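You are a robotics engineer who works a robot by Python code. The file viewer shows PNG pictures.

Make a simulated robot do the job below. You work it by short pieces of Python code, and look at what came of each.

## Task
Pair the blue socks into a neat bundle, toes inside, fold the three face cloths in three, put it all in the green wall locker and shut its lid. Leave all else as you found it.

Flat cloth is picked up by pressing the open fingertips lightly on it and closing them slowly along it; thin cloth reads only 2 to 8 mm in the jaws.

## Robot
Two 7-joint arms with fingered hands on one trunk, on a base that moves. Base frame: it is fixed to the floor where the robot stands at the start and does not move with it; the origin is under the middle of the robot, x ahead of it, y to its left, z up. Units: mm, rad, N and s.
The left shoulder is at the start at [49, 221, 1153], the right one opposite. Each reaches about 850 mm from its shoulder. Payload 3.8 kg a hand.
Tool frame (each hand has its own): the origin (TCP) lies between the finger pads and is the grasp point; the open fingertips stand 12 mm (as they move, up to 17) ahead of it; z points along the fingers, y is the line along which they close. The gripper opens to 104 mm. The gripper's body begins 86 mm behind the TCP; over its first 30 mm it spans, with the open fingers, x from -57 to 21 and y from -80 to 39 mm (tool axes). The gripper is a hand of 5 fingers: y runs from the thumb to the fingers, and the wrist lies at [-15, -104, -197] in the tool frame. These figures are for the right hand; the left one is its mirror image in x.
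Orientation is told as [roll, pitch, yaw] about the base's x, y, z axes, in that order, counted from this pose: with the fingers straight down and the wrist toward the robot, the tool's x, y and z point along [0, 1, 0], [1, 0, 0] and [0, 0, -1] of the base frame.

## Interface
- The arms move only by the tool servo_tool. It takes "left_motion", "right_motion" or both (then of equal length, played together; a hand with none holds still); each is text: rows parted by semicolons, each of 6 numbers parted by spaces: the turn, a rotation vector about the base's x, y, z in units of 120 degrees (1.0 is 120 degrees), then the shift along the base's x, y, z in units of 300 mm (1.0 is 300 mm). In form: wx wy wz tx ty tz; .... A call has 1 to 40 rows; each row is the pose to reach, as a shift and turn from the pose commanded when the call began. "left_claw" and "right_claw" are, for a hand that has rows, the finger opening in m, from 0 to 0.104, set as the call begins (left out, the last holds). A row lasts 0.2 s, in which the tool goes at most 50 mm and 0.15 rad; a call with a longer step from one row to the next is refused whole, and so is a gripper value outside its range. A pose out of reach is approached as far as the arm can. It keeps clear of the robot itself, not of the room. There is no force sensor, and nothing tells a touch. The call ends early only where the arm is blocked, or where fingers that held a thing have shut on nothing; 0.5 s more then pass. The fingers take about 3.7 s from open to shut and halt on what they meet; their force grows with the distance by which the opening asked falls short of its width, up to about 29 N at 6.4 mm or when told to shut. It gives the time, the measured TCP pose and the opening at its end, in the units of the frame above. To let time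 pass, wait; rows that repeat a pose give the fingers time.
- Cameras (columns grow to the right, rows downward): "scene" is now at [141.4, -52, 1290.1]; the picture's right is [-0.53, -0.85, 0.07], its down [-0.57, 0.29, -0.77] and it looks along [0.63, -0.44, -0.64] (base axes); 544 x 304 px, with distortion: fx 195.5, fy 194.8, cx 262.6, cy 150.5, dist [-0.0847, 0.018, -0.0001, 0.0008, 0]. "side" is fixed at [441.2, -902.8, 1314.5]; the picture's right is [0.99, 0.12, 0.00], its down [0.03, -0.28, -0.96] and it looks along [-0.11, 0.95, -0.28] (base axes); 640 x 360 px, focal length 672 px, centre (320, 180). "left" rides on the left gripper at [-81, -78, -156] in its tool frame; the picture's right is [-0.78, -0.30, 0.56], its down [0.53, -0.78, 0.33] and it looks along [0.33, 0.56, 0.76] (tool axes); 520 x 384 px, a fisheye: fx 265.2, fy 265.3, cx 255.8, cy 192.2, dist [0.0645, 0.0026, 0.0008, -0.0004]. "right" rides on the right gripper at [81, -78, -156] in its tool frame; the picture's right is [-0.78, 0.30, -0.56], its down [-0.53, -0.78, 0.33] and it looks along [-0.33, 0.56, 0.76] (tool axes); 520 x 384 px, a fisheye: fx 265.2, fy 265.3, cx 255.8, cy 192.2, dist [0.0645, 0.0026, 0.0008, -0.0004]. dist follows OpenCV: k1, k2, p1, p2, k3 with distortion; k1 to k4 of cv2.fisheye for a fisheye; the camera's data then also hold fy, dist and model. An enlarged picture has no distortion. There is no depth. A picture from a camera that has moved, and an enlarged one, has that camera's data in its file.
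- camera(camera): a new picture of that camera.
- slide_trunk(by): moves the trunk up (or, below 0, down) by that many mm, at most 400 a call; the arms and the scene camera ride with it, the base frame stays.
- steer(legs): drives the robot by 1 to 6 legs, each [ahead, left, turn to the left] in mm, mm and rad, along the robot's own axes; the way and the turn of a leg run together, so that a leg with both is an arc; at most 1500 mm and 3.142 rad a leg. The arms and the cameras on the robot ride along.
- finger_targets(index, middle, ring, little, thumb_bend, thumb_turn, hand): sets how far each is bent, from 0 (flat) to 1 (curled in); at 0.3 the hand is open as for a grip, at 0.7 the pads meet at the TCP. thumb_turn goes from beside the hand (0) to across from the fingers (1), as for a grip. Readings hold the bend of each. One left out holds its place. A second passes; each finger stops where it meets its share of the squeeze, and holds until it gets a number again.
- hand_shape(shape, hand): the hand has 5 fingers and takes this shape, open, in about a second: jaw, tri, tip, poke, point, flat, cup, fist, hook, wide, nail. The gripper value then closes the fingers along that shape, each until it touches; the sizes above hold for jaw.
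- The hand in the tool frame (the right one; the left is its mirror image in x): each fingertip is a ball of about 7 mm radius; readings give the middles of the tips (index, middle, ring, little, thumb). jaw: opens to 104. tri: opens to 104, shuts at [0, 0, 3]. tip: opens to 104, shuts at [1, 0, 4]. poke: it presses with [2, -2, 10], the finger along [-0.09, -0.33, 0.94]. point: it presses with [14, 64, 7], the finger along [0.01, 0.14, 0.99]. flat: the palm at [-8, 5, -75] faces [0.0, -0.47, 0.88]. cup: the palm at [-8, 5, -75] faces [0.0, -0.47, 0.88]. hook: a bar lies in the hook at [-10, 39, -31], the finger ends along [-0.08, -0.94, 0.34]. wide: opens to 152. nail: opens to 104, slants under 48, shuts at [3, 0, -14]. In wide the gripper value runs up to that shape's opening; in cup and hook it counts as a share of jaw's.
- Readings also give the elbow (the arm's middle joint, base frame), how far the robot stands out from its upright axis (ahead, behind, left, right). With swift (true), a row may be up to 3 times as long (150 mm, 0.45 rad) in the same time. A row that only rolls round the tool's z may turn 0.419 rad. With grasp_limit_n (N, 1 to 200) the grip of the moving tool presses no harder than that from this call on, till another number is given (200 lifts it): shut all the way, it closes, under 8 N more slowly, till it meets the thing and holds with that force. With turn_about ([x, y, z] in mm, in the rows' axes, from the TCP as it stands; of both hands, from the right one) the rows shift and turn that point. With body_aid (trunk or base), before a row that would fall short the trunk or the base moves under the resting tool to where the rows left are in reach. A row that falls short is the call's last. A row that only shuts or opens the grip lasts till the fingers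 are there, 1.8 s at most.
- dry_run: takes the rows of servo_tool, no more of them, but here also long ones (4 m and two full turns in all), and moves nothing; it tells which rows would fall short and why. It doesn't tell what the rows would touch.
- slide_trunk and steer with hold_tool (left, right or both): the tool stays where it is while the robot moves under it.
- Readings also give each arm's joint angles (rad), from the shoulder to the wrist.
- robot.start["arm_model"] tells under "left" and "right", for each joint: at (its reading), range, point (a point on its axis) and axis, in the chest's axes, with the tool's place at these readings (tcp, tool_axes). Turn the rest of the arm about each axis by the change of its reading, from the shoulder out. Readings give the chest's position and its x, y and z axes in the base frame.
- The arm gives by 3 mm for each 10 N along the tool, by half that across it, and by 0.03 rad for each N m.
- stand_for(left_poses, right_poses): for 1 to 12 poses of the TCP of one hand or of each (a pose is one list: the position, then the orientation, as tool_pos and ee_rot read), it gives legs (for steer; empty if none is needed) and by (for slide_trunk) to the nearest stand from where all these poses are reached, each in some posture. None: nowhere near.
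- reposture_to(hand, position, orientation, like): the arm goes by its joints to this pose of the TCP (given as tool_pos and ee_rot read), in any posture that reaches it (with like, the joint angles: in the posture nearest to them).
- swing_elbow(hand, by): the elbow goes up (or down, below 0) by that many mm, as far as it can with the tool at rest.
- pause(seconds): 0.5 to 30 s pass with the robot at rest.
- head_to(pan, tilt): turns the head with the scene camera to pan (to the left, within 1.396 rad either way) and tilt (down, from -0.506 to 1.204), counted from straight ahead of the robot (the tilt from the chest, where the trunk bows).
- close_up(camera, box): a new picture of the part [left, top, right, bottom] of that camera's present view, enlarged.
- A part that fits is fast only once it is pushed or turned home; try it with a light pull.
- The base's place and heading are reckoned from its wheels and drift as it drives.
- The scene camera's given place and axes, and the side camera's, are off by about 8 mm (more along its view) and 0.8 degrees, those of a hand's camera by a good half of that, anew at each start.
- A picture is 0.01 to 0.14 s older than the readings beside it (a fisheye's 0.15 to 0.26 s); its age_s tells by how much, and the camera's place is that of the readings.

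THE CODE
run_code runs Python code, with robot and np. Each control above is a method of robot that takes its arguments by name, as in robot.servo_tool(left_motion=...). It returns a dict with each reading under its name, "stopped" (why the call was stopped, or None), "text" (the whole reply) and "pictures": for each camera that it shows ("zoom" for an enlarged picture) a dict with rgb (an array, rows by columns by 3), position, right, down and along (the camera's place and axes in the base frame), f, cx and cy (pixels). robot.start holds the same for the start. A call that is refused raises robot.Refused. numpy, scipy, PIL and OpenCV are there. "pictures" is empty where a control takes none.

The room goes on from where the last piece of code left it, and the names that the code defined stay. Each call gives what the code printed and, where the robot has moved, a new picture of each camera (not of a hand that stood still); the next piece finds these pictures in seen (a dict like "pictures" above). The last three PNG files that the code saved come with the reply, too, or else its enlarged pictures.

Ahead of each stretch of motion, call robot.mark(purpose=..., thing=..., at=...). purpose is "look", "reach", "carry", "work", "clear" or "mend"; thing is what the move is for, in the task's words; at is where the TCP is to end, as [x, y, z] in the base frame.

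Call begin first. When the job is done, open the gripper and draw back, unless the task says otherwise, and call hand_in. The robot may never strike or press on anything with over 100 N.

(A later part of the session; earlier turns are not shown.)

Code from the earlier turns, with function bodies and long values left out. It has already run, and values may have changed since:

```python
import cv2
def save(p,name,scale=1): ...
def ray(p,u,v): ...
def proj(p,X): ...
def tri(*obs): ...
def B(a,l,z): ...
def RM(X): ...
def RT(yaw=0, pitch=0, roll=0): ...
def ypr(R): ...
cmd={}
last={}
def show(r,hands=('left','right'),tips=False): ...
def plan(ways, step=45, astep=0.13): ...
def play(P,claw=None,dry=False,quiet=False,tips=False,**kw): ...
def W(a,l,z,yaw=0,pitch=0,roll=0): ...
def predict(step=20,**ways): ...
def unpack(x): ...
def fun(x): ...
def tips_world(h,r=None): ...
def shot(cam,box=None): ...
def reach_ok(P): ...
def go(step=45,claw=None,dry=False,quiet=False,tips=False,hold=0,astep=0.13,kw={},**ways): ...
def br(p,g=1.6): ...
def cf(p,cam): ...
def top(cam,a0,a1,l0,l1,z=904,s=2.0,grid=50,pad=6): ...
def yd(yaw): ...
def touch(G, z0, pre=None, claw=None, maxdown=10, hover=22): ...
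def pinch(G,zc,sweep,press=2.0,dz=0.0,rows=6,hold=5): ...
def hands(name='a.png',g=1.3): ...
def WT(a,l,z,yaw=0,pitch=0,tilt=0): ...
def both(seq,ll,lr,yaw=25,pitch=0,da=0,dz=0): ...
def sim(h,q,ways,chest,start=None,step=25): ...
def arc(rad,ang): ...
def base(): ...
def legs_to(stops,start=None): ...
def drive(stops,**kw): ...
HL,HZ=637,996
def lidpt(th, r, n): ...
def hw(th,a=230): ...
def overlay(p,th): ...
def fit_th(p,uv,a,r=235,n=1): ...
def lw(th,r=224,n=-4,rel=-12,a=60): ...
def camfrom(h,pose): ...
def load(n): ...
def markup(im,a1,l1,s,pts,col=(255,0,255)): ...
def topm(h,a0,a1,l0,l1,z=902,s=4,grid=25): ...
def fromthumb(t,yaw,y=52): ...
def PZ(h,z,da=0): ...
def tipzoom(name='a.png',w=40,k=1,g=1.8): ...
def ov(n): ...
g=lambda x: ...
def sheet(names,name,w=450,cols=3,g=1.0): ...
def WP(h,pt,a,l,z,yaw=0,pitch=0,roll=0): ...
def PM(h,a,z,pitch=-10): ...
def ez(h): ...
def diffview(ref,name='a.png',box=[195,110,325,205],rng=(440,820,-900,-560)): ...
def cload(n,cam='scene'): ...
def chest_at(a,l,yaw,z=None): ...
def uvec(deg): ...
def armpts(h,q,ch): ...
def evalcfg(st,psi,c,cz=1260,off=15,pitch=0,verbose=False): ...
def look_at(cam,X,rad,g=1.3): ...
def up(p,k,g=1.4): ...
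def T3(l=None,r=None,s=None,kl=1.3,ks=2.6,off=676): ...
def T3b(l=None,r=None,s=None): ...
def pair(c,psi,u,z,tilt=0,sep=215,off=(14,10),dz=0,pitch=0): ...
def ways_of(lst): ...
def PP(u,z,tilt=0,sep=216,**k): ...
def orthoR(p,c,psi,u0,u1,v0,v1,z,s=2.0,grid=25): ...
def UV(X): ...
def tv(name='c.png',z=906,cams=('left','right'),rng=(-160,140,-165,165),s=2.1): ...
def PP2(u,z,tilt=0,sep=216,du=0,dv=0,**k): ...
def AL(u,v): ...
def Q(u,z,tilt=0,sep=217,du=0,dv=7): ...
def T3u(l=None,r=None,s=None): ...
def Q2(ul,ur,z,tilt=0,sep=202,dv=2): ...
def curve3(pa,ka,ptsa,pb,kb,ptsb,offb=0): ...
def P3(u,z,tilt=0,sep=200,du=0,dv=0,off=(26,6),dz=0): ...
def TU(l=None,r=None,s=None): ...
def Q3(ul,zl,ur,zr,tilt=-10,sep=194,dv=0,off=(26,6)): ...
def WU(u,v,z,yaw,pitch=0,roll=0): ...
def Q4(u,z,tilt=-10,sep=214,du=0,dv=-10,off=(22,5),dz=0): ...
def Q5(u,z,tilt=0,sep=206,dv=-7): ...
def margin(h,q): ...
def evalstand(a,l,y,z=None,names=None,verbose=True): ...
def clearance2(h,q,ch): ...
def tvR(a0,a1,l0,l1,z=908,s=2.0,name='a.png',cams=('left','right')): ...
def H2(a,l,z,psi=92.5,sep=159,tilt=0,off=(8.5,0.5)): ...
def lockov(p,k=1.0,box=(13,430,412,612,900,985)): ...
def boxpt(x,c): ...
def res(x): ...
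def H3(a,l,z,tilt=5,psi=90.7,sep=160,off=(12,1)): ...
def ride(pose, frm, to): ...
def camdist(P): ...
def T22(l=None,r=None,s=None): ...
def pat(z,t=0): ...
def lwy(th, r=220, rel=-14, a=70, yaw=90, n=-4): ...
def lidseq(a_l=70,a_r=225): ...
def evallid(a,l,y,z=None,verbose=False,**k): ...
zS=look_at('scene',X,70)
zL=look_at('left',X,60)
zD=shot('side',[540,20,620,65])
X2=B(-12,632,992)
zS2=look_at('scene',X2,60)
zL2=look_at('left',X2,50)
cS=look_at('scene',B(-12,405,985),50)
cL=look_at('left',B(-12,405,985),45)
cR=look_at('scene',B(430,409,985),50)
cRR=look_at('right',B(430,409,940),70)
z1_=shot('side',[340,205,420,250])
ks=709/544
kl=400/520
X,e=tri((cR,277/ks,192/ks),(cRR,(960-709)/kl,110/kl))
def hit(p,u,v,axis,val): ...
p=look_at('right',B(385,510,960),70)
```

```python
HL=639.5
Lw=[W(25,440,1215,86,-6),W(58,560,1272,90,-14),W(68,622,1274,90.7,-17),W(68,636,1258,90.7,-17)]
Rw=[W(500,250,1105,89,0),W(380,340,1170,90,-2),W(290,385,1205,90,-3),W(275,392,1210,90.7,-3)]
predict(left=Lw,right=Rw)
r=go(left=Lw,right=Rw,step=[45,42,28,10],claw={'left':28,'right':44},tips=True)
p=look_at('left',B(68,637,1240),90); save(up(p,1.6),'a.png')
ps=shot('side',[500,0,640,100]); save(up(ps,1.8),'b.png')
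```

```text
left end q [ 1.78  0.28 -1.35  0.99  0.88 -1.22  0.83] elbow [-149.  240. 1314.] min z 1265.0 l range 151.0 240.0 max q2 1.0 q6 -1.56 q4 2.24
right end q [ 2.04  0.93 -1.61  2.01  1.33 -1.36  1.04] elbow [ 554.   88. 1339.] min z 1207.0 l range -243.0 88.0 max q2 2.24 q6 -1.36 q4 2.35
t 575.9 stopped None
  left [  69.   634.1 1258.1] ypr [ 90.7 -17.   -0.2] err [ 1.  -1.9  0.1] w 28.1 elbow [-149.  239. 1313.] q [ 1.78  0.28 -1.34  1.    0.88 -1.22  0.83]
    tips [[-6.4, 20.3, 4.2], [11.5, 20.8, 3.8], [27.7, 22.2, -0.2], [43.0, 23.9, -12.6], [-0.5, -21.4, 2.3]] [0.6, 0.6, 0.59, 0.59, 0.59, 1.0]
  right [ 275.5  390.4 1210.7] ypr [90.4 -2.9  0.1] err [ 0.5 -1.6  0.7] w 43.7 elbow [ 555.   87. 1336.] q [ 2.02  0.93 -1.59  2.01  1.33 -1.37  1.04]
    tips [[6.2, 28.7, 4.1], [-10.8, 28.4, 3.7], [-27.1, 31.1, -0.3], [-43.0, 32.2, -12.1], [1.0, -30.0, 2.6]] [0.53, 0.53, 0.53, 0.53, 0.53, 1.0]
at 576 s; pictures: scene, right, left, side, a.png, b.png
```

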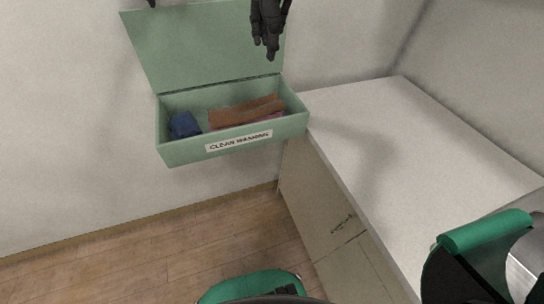

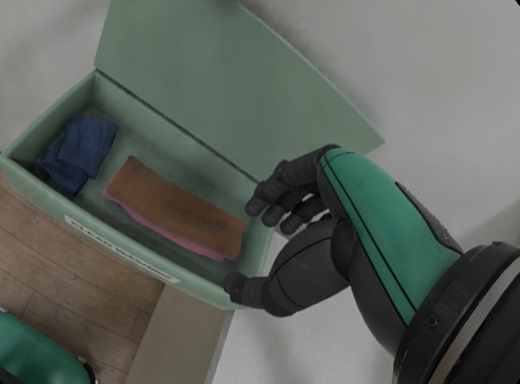

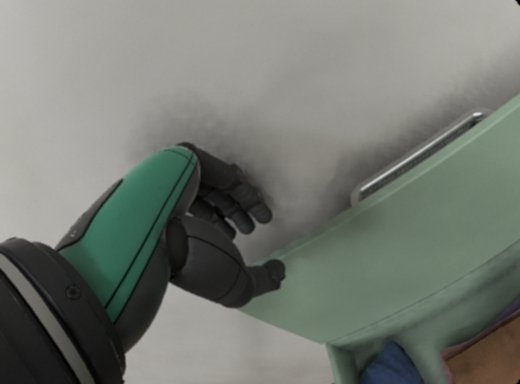

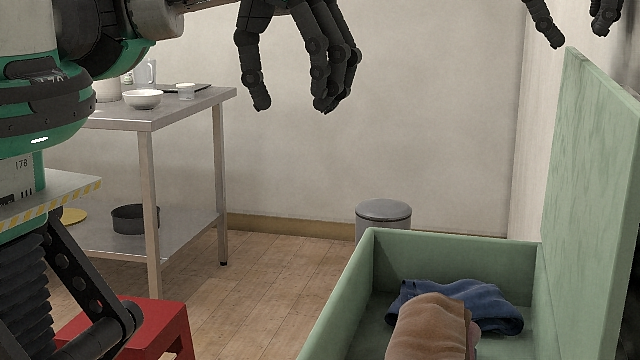

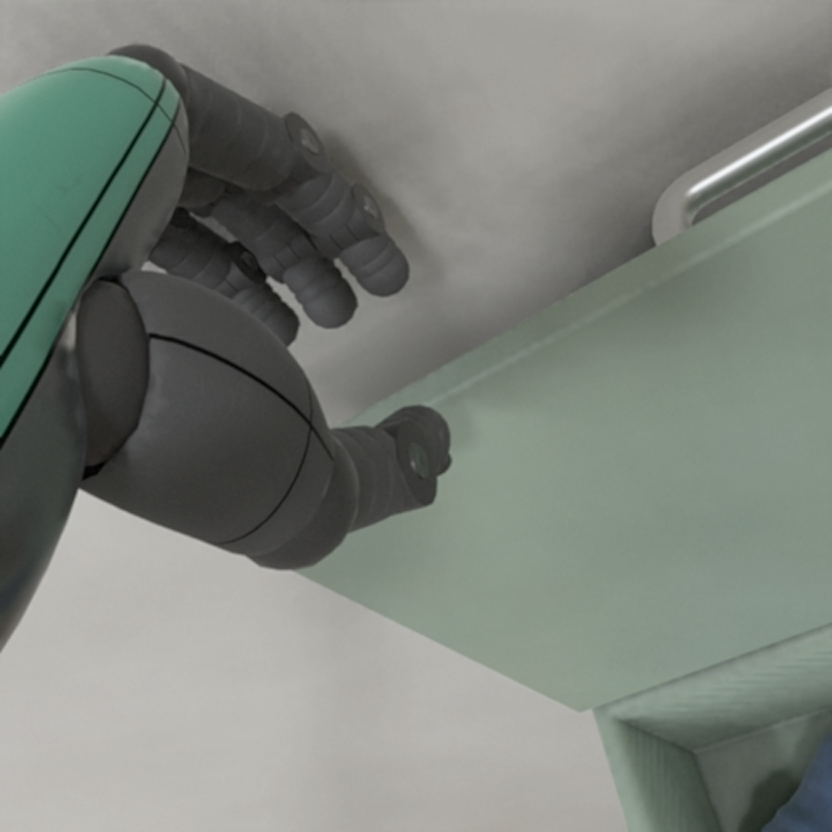

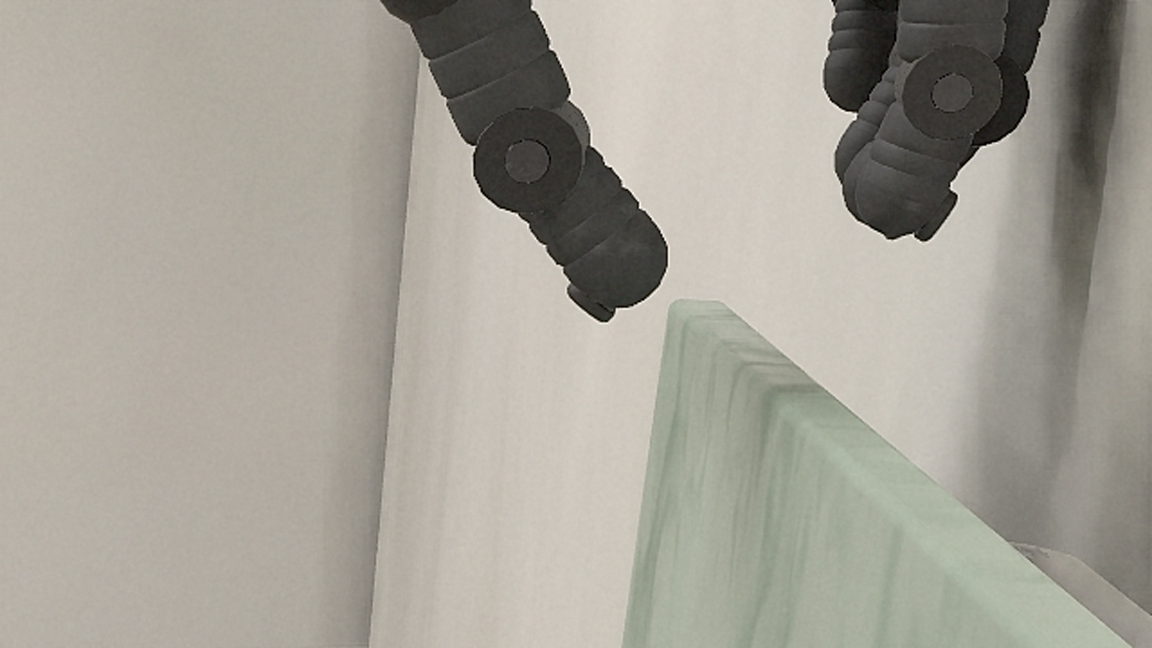

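```python
print('thumb in',hit(ps,668/1.8,258/1.8,0,76),'finger in',hit(ps,843/1.8,188/1.8,0,82),'finger back',hit(ps,1028/1.8,95/1.8,0,76),'lid',hit(ps,669/1.8,303/1.8,0,-2),hit(ps,722/1.8,303/1.8,0,-2))
VR=look_at('right',B(210,520,940),250); VS=look_at('scene',B(210,520,940),250); VL=look_at('right',B(330,520,960),100)
save(up(VR,2.0,1.7),'a.png'); save(up(VS,2.2,1.5),'b.png')
```

```text
thumb in [  76.   630.3 1255.5] finger in [  82.   655.  1267.4] finger back [  76.   681.7 1281.9] lid [  -2.   639.  1241.5] [  -2.   648.  1241.7]
at 576 s; pictures: a.png, b.png
```

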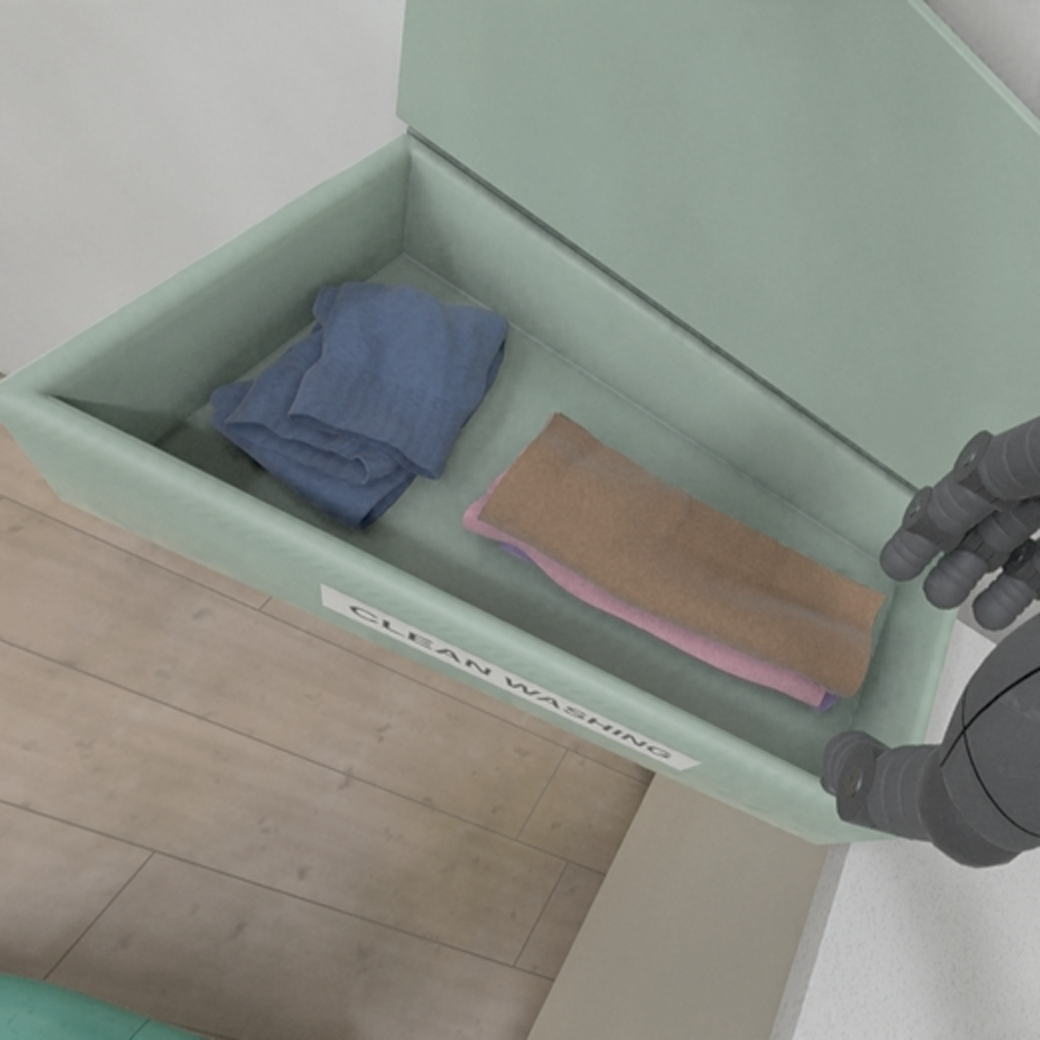

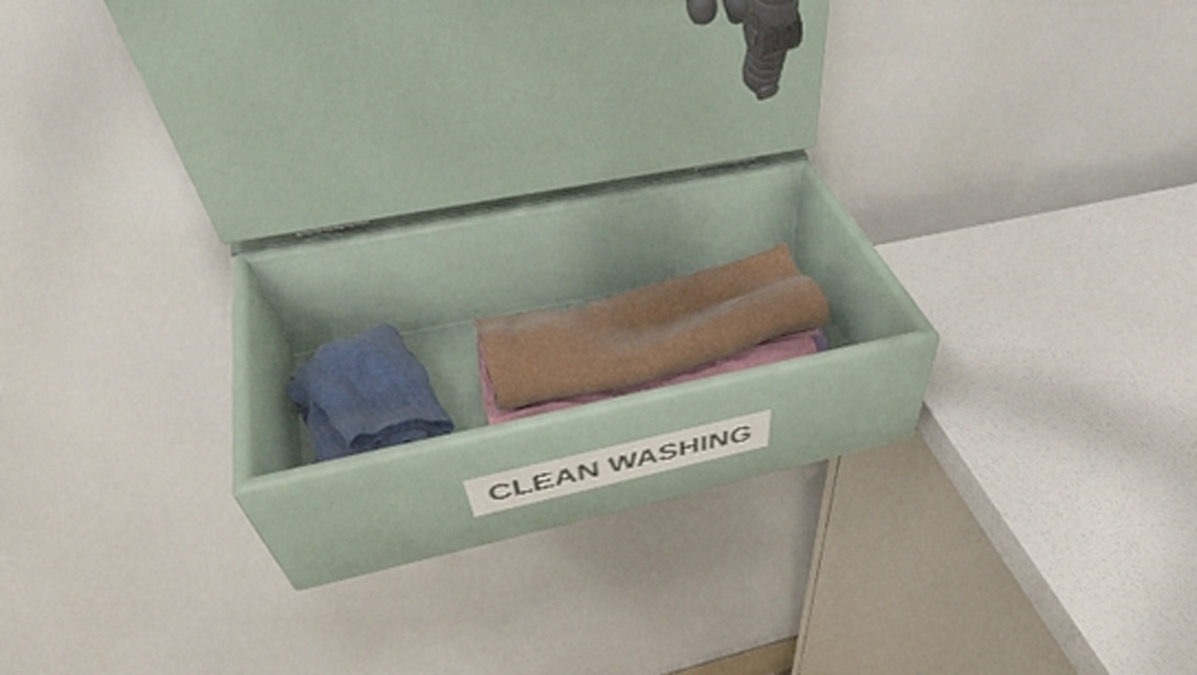

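```python
X,e=tri((VR,884/2,598/2),(VS,783/2.2,243/2.2)); print('brown corner R',RM(X).round(),e)
X,e=tri((VR,557/2,412/2),(VS,474/2.2,319/2.2)); print('brown corner L',RM(X).round(),e)
r=go(left=[W(68,636.5,1235,90.7,-17),W(68,636.5,1217,90.7,-17)],step=[12,9],quiet=True); show(r,['left'])
r=go(left=[W(68,636.5,1217,90.7,-17)],claw={'left':0},hold=1,tips=True)
ps=shot('side',[500,0,640,100]); save(up(ps,1.6),'b.png')
```

```text
brown corner R [372. 541. 983.] [0.3, 0.3]
brown corner L [139. 537. 969.] [0.8, 0.8]
t 577.1 stopped None
  left [  68.3  635.  1217.4] ypr [ 90.8 -17.1  -0.2] err [ 0.3 -1.5  0.4] w 28.1 elbow [-159.  240. 1292.] q [ 1.71  0.32 -1.35  1.07  0.83 -1.19  0.89]
t 579.6 stopped None
  left [  68.9  634.4 1216.9] ypr [ 90.4 -16.8  -0.2] err [ 0.9 -2.1 -0.1] w 2.6 elbow [-159.  240. 1292.] q [ 1.71  0.32 -1.35  1.07  0.83 -1.19  0.88]
    tips [[-6.3, 7.2, 4.0], [12.4, 7.9, 3.3], [27.3, 8.7, 0.1], [43.3, 12.4, -11.5], [-0.6, -12.3, 2.4]] [0.7, 0.69, 0.69, 0.68, 0.66, 1.0]
at 580 s; pictures: scene, left, side, b.png
```

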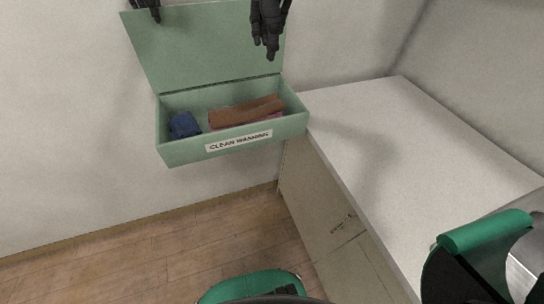

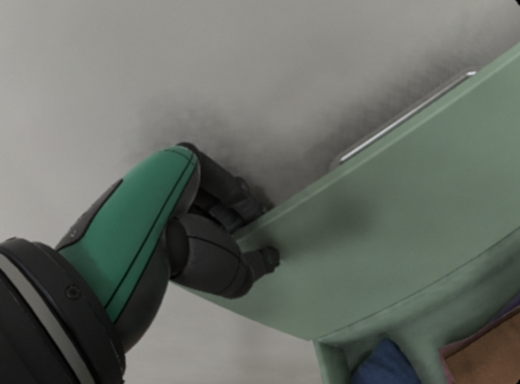

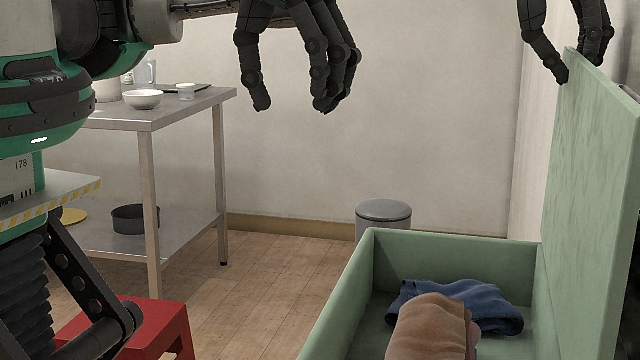

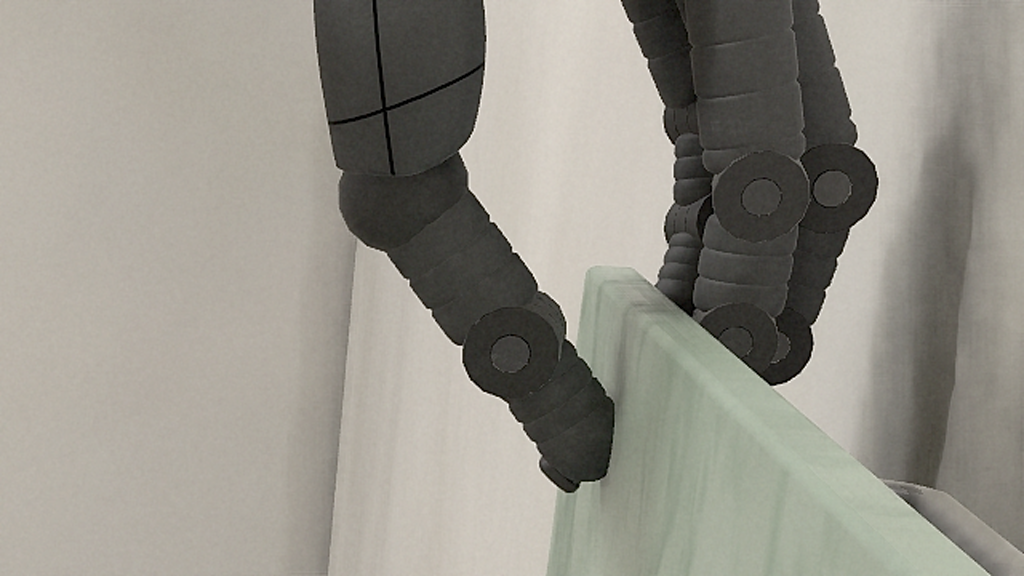

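```python
import inspect
print(HL,HZ)
ps={c:robot.camera(camera=c)['pictures'][c] for c in ('scene','side','left','right')}
from PIL import Image
im=Image.new('RGB',(1184,768))
im.paste(Image.fromarray(ps['scene']['rgb']),(0,0)); im.paste(Image.fromarray(ps['side']['rgb']),(544,0))
im.paste(Image.fromarray(ps['left']['rgb']),(0,384)); im.paste(Image.fromarray(ps['right']['rgb']),(544,384))
im.save('all.png')
```

```text
639.5 996
at 580 s; pictures: all.png
```

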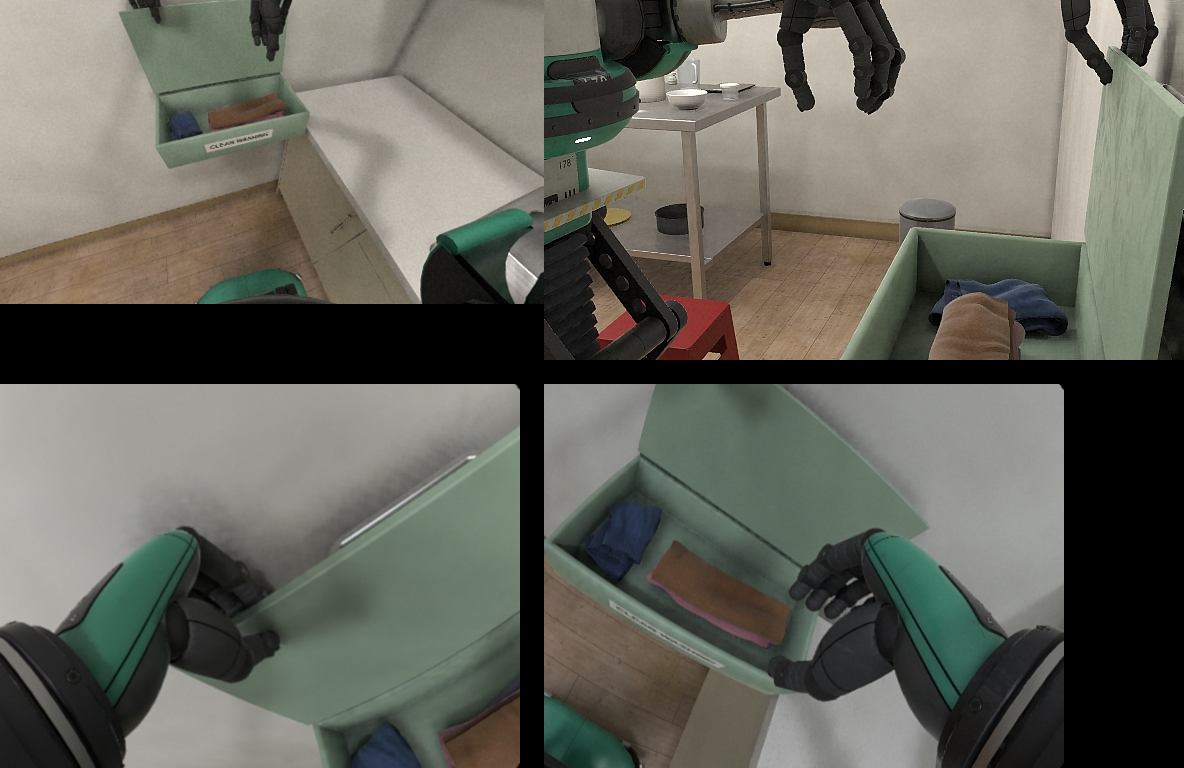

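```python
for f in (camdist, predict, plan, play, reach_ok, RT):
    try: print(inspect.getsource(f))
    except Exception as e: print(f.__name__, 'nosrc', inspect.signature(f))
for h in ('left','right'):
    print(h,RM(cmd[h][0]).round(1),ypr(cmd[h][1]), last.get(h+'_width'), last.get(h+'_fingertips'))
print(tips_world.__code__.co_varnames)
```

```text
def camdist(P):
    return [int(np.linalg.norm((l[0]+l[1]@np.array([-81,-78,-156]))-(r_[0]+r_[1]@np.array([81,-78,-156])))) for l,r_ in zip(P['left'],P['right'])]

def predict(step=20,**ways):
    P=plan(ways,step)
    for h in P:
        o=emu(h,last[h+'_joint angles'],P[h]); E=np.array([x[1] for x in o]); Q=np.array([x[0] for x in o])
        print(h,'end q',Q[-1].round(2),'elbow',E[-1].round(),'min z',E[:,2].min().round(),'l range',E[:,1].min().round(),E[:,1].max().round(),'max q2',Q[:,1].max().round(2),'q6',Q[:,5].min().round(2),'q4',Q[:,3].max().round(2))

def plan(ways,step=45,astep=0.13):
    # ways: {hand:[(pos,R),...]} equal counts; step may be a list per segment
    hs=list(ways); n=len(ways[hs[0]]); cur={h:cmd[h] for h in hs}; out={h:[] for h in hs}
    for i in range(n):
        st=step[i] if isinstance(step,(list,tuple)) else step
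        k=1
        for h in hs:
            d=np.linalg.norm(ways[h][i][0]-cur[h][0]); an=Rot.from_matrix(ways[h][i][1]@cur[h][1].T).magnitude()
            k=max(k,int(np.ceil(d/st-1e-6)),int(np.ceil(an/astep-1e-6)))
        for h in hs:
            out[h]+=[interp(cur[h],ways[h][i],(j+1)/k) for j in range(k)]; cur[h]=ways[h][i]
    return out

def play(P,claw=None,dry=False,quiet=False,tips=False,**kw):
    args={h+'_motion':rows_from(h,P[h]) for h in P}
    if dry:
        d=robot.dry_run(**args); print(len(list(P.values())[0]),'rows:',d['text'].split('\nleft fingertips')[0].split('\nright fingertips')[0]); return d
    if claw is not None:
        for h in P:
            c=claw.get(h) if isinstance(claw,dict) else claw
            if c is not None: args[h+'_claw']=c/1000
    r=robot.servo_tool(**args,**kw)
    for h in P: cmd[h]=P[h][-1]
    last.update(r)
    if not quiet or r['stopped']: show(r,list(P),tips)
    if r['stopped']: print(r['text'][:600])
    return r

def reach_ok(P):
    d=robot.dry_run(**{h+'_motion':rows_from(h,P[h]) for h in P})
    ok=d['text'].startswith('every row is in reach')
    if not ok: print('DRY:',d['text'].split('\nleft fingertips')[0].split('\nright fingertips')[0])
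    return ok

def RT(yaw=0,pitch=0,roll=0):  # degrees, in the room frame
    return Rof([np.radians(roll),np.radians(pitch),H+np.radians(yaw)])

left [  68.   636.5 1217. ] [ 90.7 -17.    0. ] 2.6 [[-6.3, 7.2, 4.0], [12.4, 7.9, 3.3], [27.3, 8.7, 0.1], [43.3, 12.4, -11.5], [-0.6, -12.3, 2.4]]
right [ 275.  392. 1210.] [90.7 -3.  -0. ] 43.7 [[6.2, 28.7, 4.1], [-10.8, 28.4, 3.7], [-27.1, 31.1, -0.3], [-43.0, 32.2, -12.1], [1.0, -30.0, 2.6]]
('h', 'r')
at 580 s; pictures: none, as the robot has not moved
```

```python
def lw2(th,r=220,n=-4,rel=-12,a=68): return W(a,*lidpt(th,r,n),90.7,-(90-th)+rel)
ths=[87,83,78,73,68,63,58,54,50]
L=[lw2(t,rel=np.interp(t,[50,90.5],[-12,-17])) for t in ths]
P=plan({'left':L,'right':[cmd['right']]*len(L)},25); print(camdist(P))
predict(left=L)
robot.mark(purpose='work',thing='locker lid',at=[float(x) for x in L[-1][0]])
r=go(left=L,step=25,tips=True)
```

```text
[200, 180, 159, 142, 133, 133, 142, 155, 172]
left end q [ 1.49  0.7  -1.62  2.07 -0.13 -1.45  1.64] elbow [-265.  203. 1227.] min z 1227.0 l range 203.0 238.0 max q2 0.7 q6 -1.45 q4 2.07
t 581.9 stopped None
  left [  70.6  492.9 1163.3] ypr [ 90.6 -52.   -0.3] err [ 2.6 -2.1  1.3] w 3.0 elbow [-264.  204. 1231.] q [ 1.51  0.7  -1.63  2.07 -0.13 -1.45  1.65]
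    tips [[-6.3, 7.2, 4.0], [11.3, 7.3, 4.1], [26.8, 7.9, -1.1], [41.9, 11.0, -13.4], [0.6, -12.3, 3.3]] [0.7, 0.7, 0.7, 0.69, 0.66, 1.0]
at 582 s; pictures: scene, left, side
```

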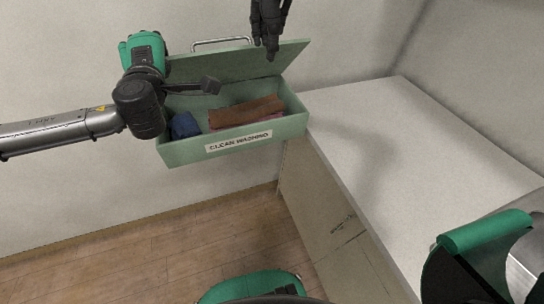

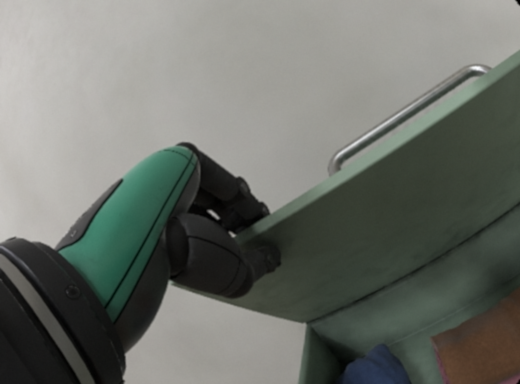

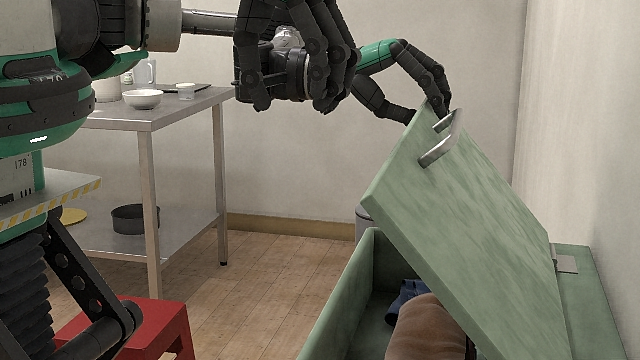

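```python
X=B(215,*lidpt(50,209,32))
ps=shot('side'); pr=shot('right'); pc=shot('scene'); pl=shot('left')
def ov(p,k,ths=(50,)):
    im=up(p,k,1.0)
    for th in ths:
        for (r_,n_,a0,a1,c) in ((209,32,143,283,(255,0,0)),(235,1,-10,434,(255,255,0))):
            pts=np.array([B(a,*lidpt(th,r_,n_)) for a in np.linspace(a0,a1,8)])
            for u,v in proj(p,pts): cv2.circle(im,(int((u+.5)*k),int((v+.5)*k)),2,c,-1)
    return im
save(ov(ps,2),'a.png'); save(ov(pr,2),'b.png'); save(ov(pl,2),'c.png')
print(hw(47,222)[0], RM(hw(47,222)[0]), RM(X))
```

```text
[ 487.42483705 -287.19583839 1170.67687116] [ 222.          520.3656612  1170.67687116] [ 215.          529.67081176 1176.67249212]
at 582 s; pictures: a.png, b.png, c.png
```

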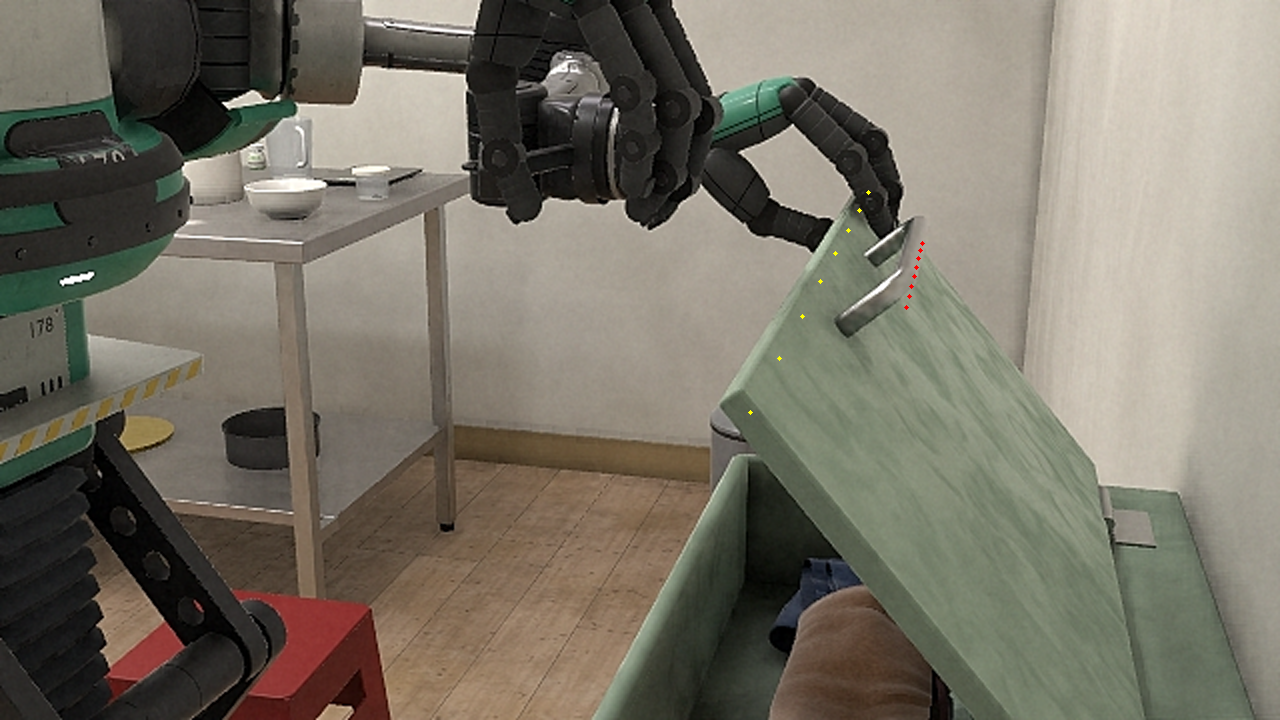

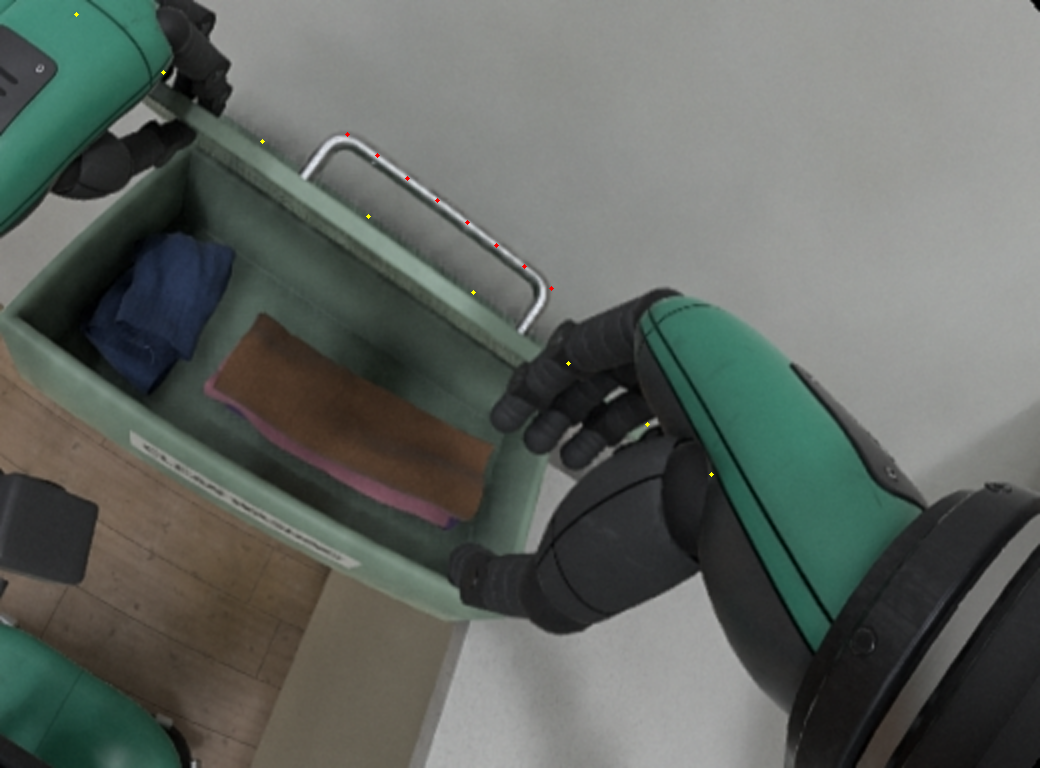

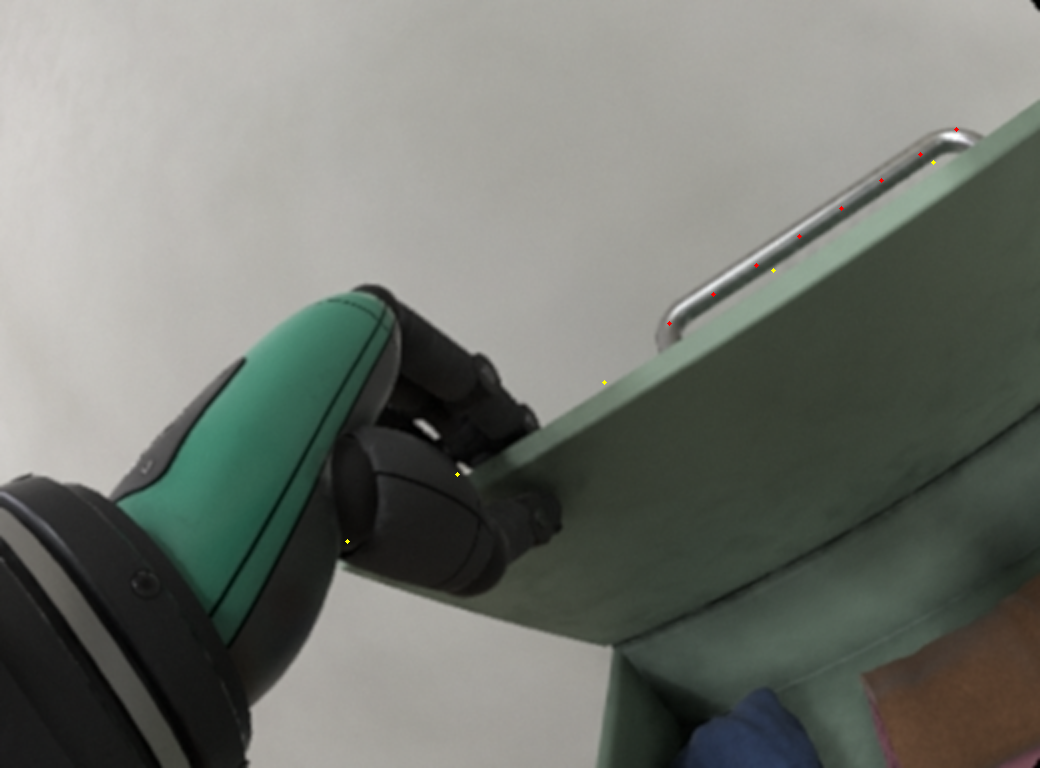

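```python
def hw2(th,a=220,d=4.5,dl=0.0):
    l,z=lidpt(th,209,32); p,R=W(a,l+dl,z,90.7,-15+th*0.25)
    return (p+R@np.array([0,0,d]),R)
G=hw2(50); print(RM(G[0]).round(1))
way=[W(240,490,1214,90.7,-2.5),W(222,526,1205,90.7,-2.5),W(220,529,1188,90.7,-2.5),G]
P=plan({'right':way,'left':[cmd['left']]*4},[40,35,20,10]); print(camdist(P))
predict(right=way)
robot.mark(purpose='reach',thing='locker lid handle',at=[float(x) for x in G[0]])
r=go(right=way,step=[40,35,20,10],claw=33,tips=True)
p=look_at('right',G[0],70); save(up(p,1,1.3),'a.png')
p=look_at('side',G[0],70); save(up(p,1,1.3),'b.png')
```

```text
[ 220.   529.9 1172.2]
[170, 175, 187, 191, 198, 186, 180, 175]
right end q [ 1.88  0.49 -1.65  1.39  1.28 -1.2   0.89] elbow [ 457.  175. 1329.] min z 1329.0 l range 101.0 175.0 max q2 0.87 q6 -1.35 q4 1.93
t 584.1 stopped None
  right [ 221.5  527.5 1172.1] ypr [90.4 -2.6  0.2] err [ 1.5 -2.3 -0.1] w 31.8 elbow [ 458.  173. 1330.] q [ 1.89  0.5  -1.66  1.4   1.28 -1.19  0.9 ]
    tips [[5.6, 23.4, 4.6], [-10.6, 24.1, 4.1], [-26.4, 22.9, -0.5], [-43.1, 26.6, -12.5], [-0.4, -23.9, 3.7]] [0.58, 0.57, 0.57, 0.57, 0.58, 1.0]
at 584 s; pictures: scene, right, side, a.png, b.png
```

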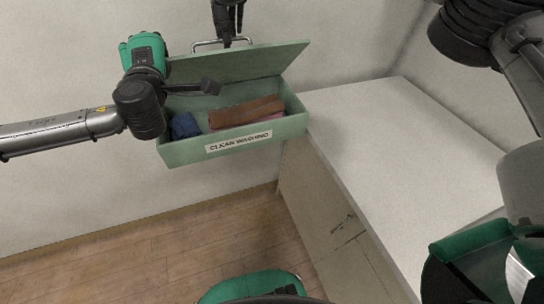

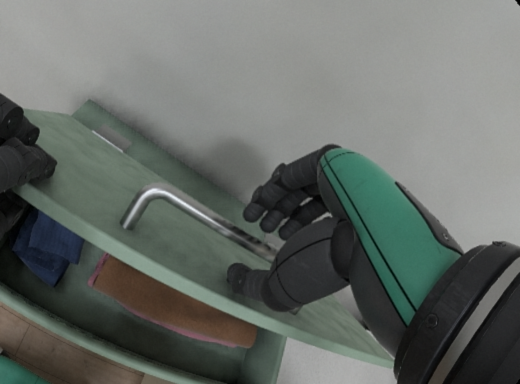

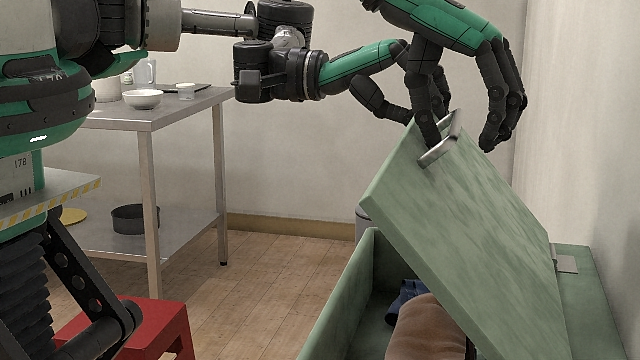

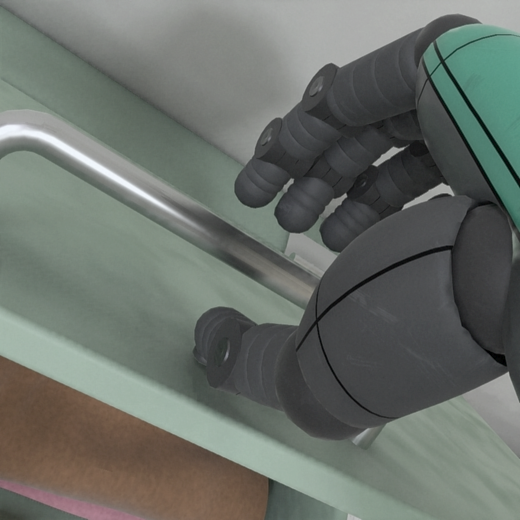

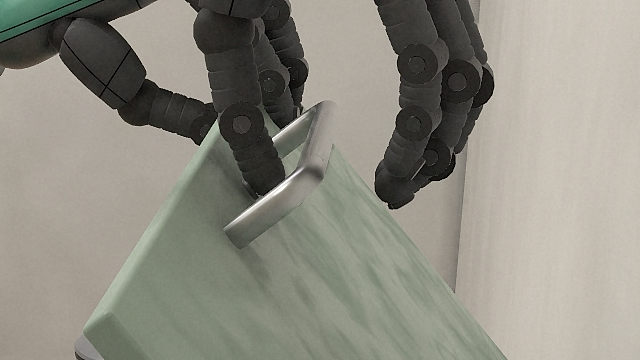

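```python
robot.mark(purpose='reach',thing='locker lid handle',at=[float(x) for x in G[0]])
r=go(right=[G],claw=0,tips=True,kw=dict(grasp_limit_n=200))
p=look_at('right',G[0],70); save(up(p,1,1.3),'a.png')
p=look_at('side',G[0],70); save(up(p,1,1.3),'b.png')
```

```text
t 586.0 stopped None
  right [ 220.8  526.5 1171.1] ypr [90.8 -2.5 -0.1] err [ 0.8 -3.3 -1.1] w 1.1 elbow [ 458.  173. 1330.] q [ 1.89  0.5  -1.66  1.41  1.28 -1.19  0.9 ]
    tips [[3.9, 1.6, 2.8], [-10.3, -0.1, 1.5], [-27.8, 2.1, 0.1], [-43.0, 6.1, -11.9], [-0.1, -8.8, 1.8]] [0.72, 0.72, 0.71, 0.7, 0.68, 1.0]
at 586 s; pictures: scene, right, side, a.png, b.png
```

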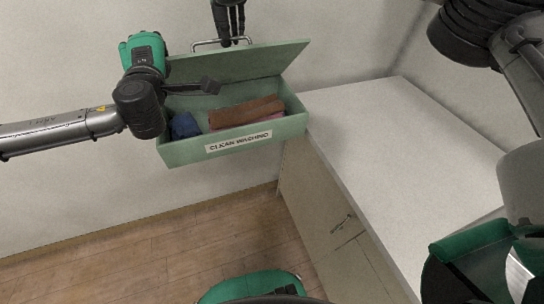

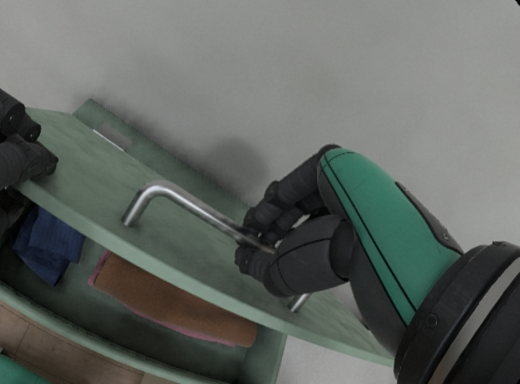

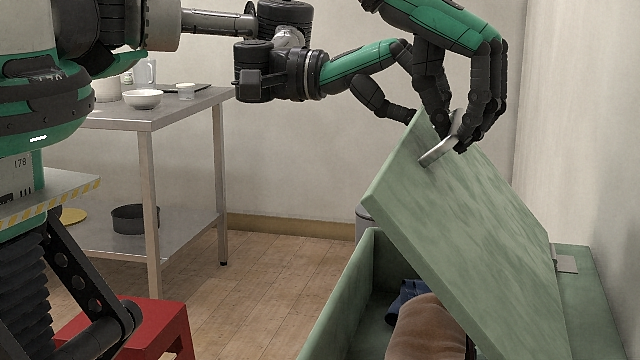

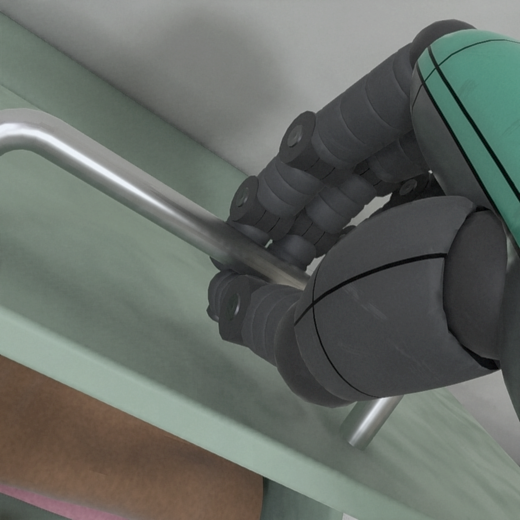

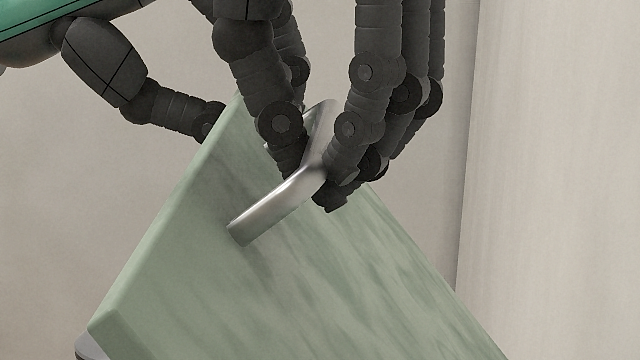

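```python
L0=cmd['left']
way=[lw2(50,r=245),W(55,455,1205,90.7,-48),W(-10,405,1205,90.7,-40),W(-90,360,1190,90.7,-30)]
P=plan({'left':way,'right':[cmd['right']]*4},[25,35,45,45]); print(camdist(P))
predict(left=way)
R_=[hw2(t) for t in np.arange(45,-1,-5)]
print([int(np.linalg.norm((way[-1][0]+way[-1][1]@np.array([-81,-78,-156]))-(q[0]+q[1]@np.array([81,-78,-156])))) for q in R_])
go(left=way,step=[25,35,45,45],dry=True)
robot.mark(purpose='clear',thing='locker lid',at=[float(x) for x in way[-1][0]])
r=go(left=[L0],claw=34,tips=True)
r=go(left=way,step=[25,35,45,45])
show(r)
```

```text
[173, 171, 172, 191, 215, 233, 253, 274]
left end q [ 1.65  1.47 -1.38  2.6   0.65 -1.3   1.33] elbow [-398.   30. 1267.] min z 1235.0 l range 30.0 202.0 max q2 1.47 q6 -1.53 q4 2.6
[258, 242, 229, 218, 211, 206, 205, 207, 213, 221]
8 rows: left hand would fall short: row 6, 7, 8 (row 6: joint 4 at its end (1 is at the shoulder); short by 6.0 mm and 0.0 rad; the last pose is in reach with the trunk moved by -150.0 mm; with body_aid the robot looks for a place from which the rows are in reach)
t 588.2 stopped None
  left [  69.   493.7 1162.3] ypr [ 91.  -51.8  -0.4] err [ 1.  -1.3  0.3] w 34.8 elbow [-265.  204. 1231.] q [ 1.5   0.7  -1.63  2.07 -0.13 -1.46  1.65]
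    tips [[-5.8, 23.5, 4.8], [11.7, 23.8, 4.3], [27.9, 24.5, -0.5], [42.3, 26.2, -11.8], [0.2, -25.1, 2.7]] [0.57, 0.57, 0.58, 0.57, 0.57, 1.0]
DRY: left hand would fall short: row 6, 7, 8 (row 6: joint 4 at its end (1 is at the shoulder); short by 6.0 mm and 0.0 rad; the last pose is in reach with the trunk moved by -150.0 mm; with body_aid the robot looks for a place from which the rows are in reach)
Traceback (most recent call last):
  File "code256", line 10, in <module>
    r=go(left=way,step=[25,35,45,45])
  File "code21", line 17, in go
    if not reach_ok(P): raise RuntimeError('not in reach; nothing moved')
                        ^^^^^^^^^^^^^^^^^^^^^^^^^^^^^^^^^^^^^^^^^^^^^^^^^
RuntimeError: not in reach; nothing moved
at 588 s; pictures: scene, left, side
```

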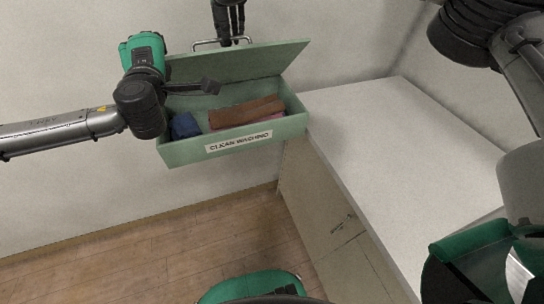

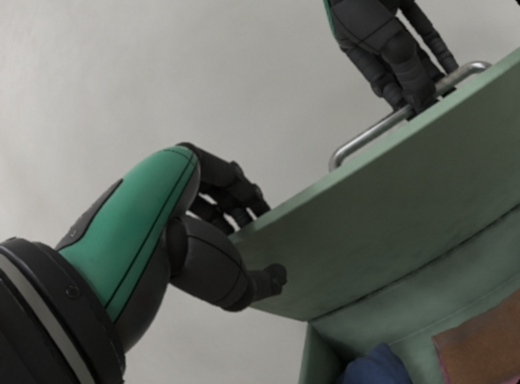

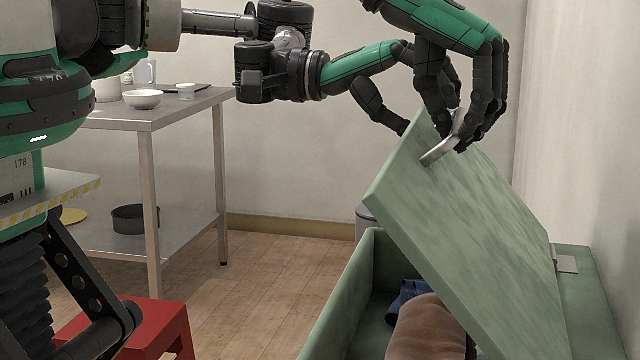

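```python
way=[lw2(50,r=245),W(50,462,1205,90.7,-44),W(-5,445,1215,90.7,-32),W(-75,430,1210,90.7,-20)]
P=plan({'left':way,'right':[cmd['right']]*4},[25,35,45,45]); print(camdist(P))
predict(left=way)
print([int(np.linalg.norm((way[-1][0]+way[-1][1]@np.array([-81,-78,-156]))-(q[0]+q[1]@np.array([81,-78,-156])))) for q in R_])
go(left=way,step=[25,35,45,45],dry=True)
predict(right=R_)
d=go(right=R_,dry=True)
```

```text
[173, 164, 158, 156, 160, 174, 192]
left end q [ 1.69  1.18 -1.32  2.22  0.89 -1.36  1.14] elbow [-365.  106. 1277.] min z 1235.0 l range 106.0 202.0 max q2 1.18 q6 -1.5 q4 2.25
[180, 171, 165, 163, 164, 170, 179, 191, 204, 220]
7 rows: every row is in reach
right end q [ 1.69  0.76 -1.87  2.04  0.56 -1.12  1.54] elbow [ 523.  138. 1269.] min z 1269.0 l range 138.0 167.0 max q2 0.76 q6 -1.18 q4 2.04
10 rows: every row is in reach
at 588 s; pictures: scene, side
```

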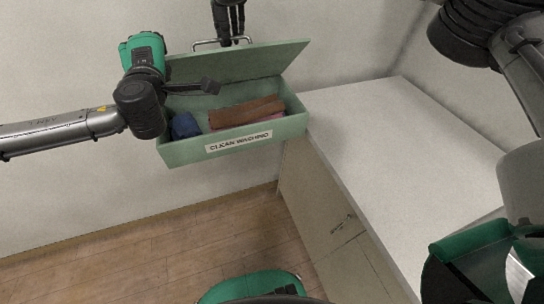

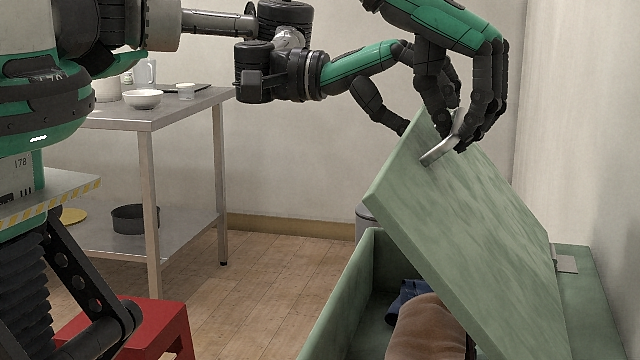

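```python
way=[lw2(50,r=245),W(50,462,1205,90.7,-44),W(-10,445,1215,90.7,-32),W(-100,430,1205,90.7,-20)]
robot.mark(purpose='clear',thing='locker lid',at=[float(x) for x in way[-1][0]])
r=go(left=way,step=[25,35,45,48])
R_=[hw2(t,dl=np.interp(t,[0,50],[1,-1])) for t in (47,43,38,33,28,23,18,13,9,6,3.5,2)]
robot.mark(purpose='work',thing='locker lid',at=[float(x) for x in hw2(-1,dl=1)[0]])
r=go(right=R_,step=25,tips=True)
p=look_at('right',R_[-1][0],90); save(up(p,1,1.3),'a.png')
p=look_at('side',B(100,420,1000),90); save(up(p,1,1.3),'b.png')
p=look_at('scene',B(210,420,1000),260); save(up(p,1,1.2),'c.png')
```

```text
t 590.1 stopped None
  left [ -99.6  429.1 1205.1] ypr [ 90.5 -20.   -0.2] err [ 0.4 -0.9  0.1] w 34.8 elbow [-378.   84. 1272.] q [ 1.64  1.27 -1.28  2.24  0.9  -1.3   1.09]
t 593.0 stopped None
  right [ 221.5  434.5 1030.8] ypr [ 91.5 -14.3  -0.1] err [ 1.5  0.7 -0.1] w 0.0 elbow [ 524.  136. 1274.] q [ 1.71  0.77 -1.86  2.03  0.6  -1.11  1.5 ]
    tips [[5.6, 1.3, 4.1], [-10.3, -0.5, 1.7], [-27.8, -1.6, 0.4], [-42.1, 7.0, -11.4], [-1.0, -6.0, 1.2]] [0.71, 0.72, 0.72, 0.7, 0.7, 1.0]
at 593 s; pictures: scene, right, left, side, a.png, b.png, c.png
```

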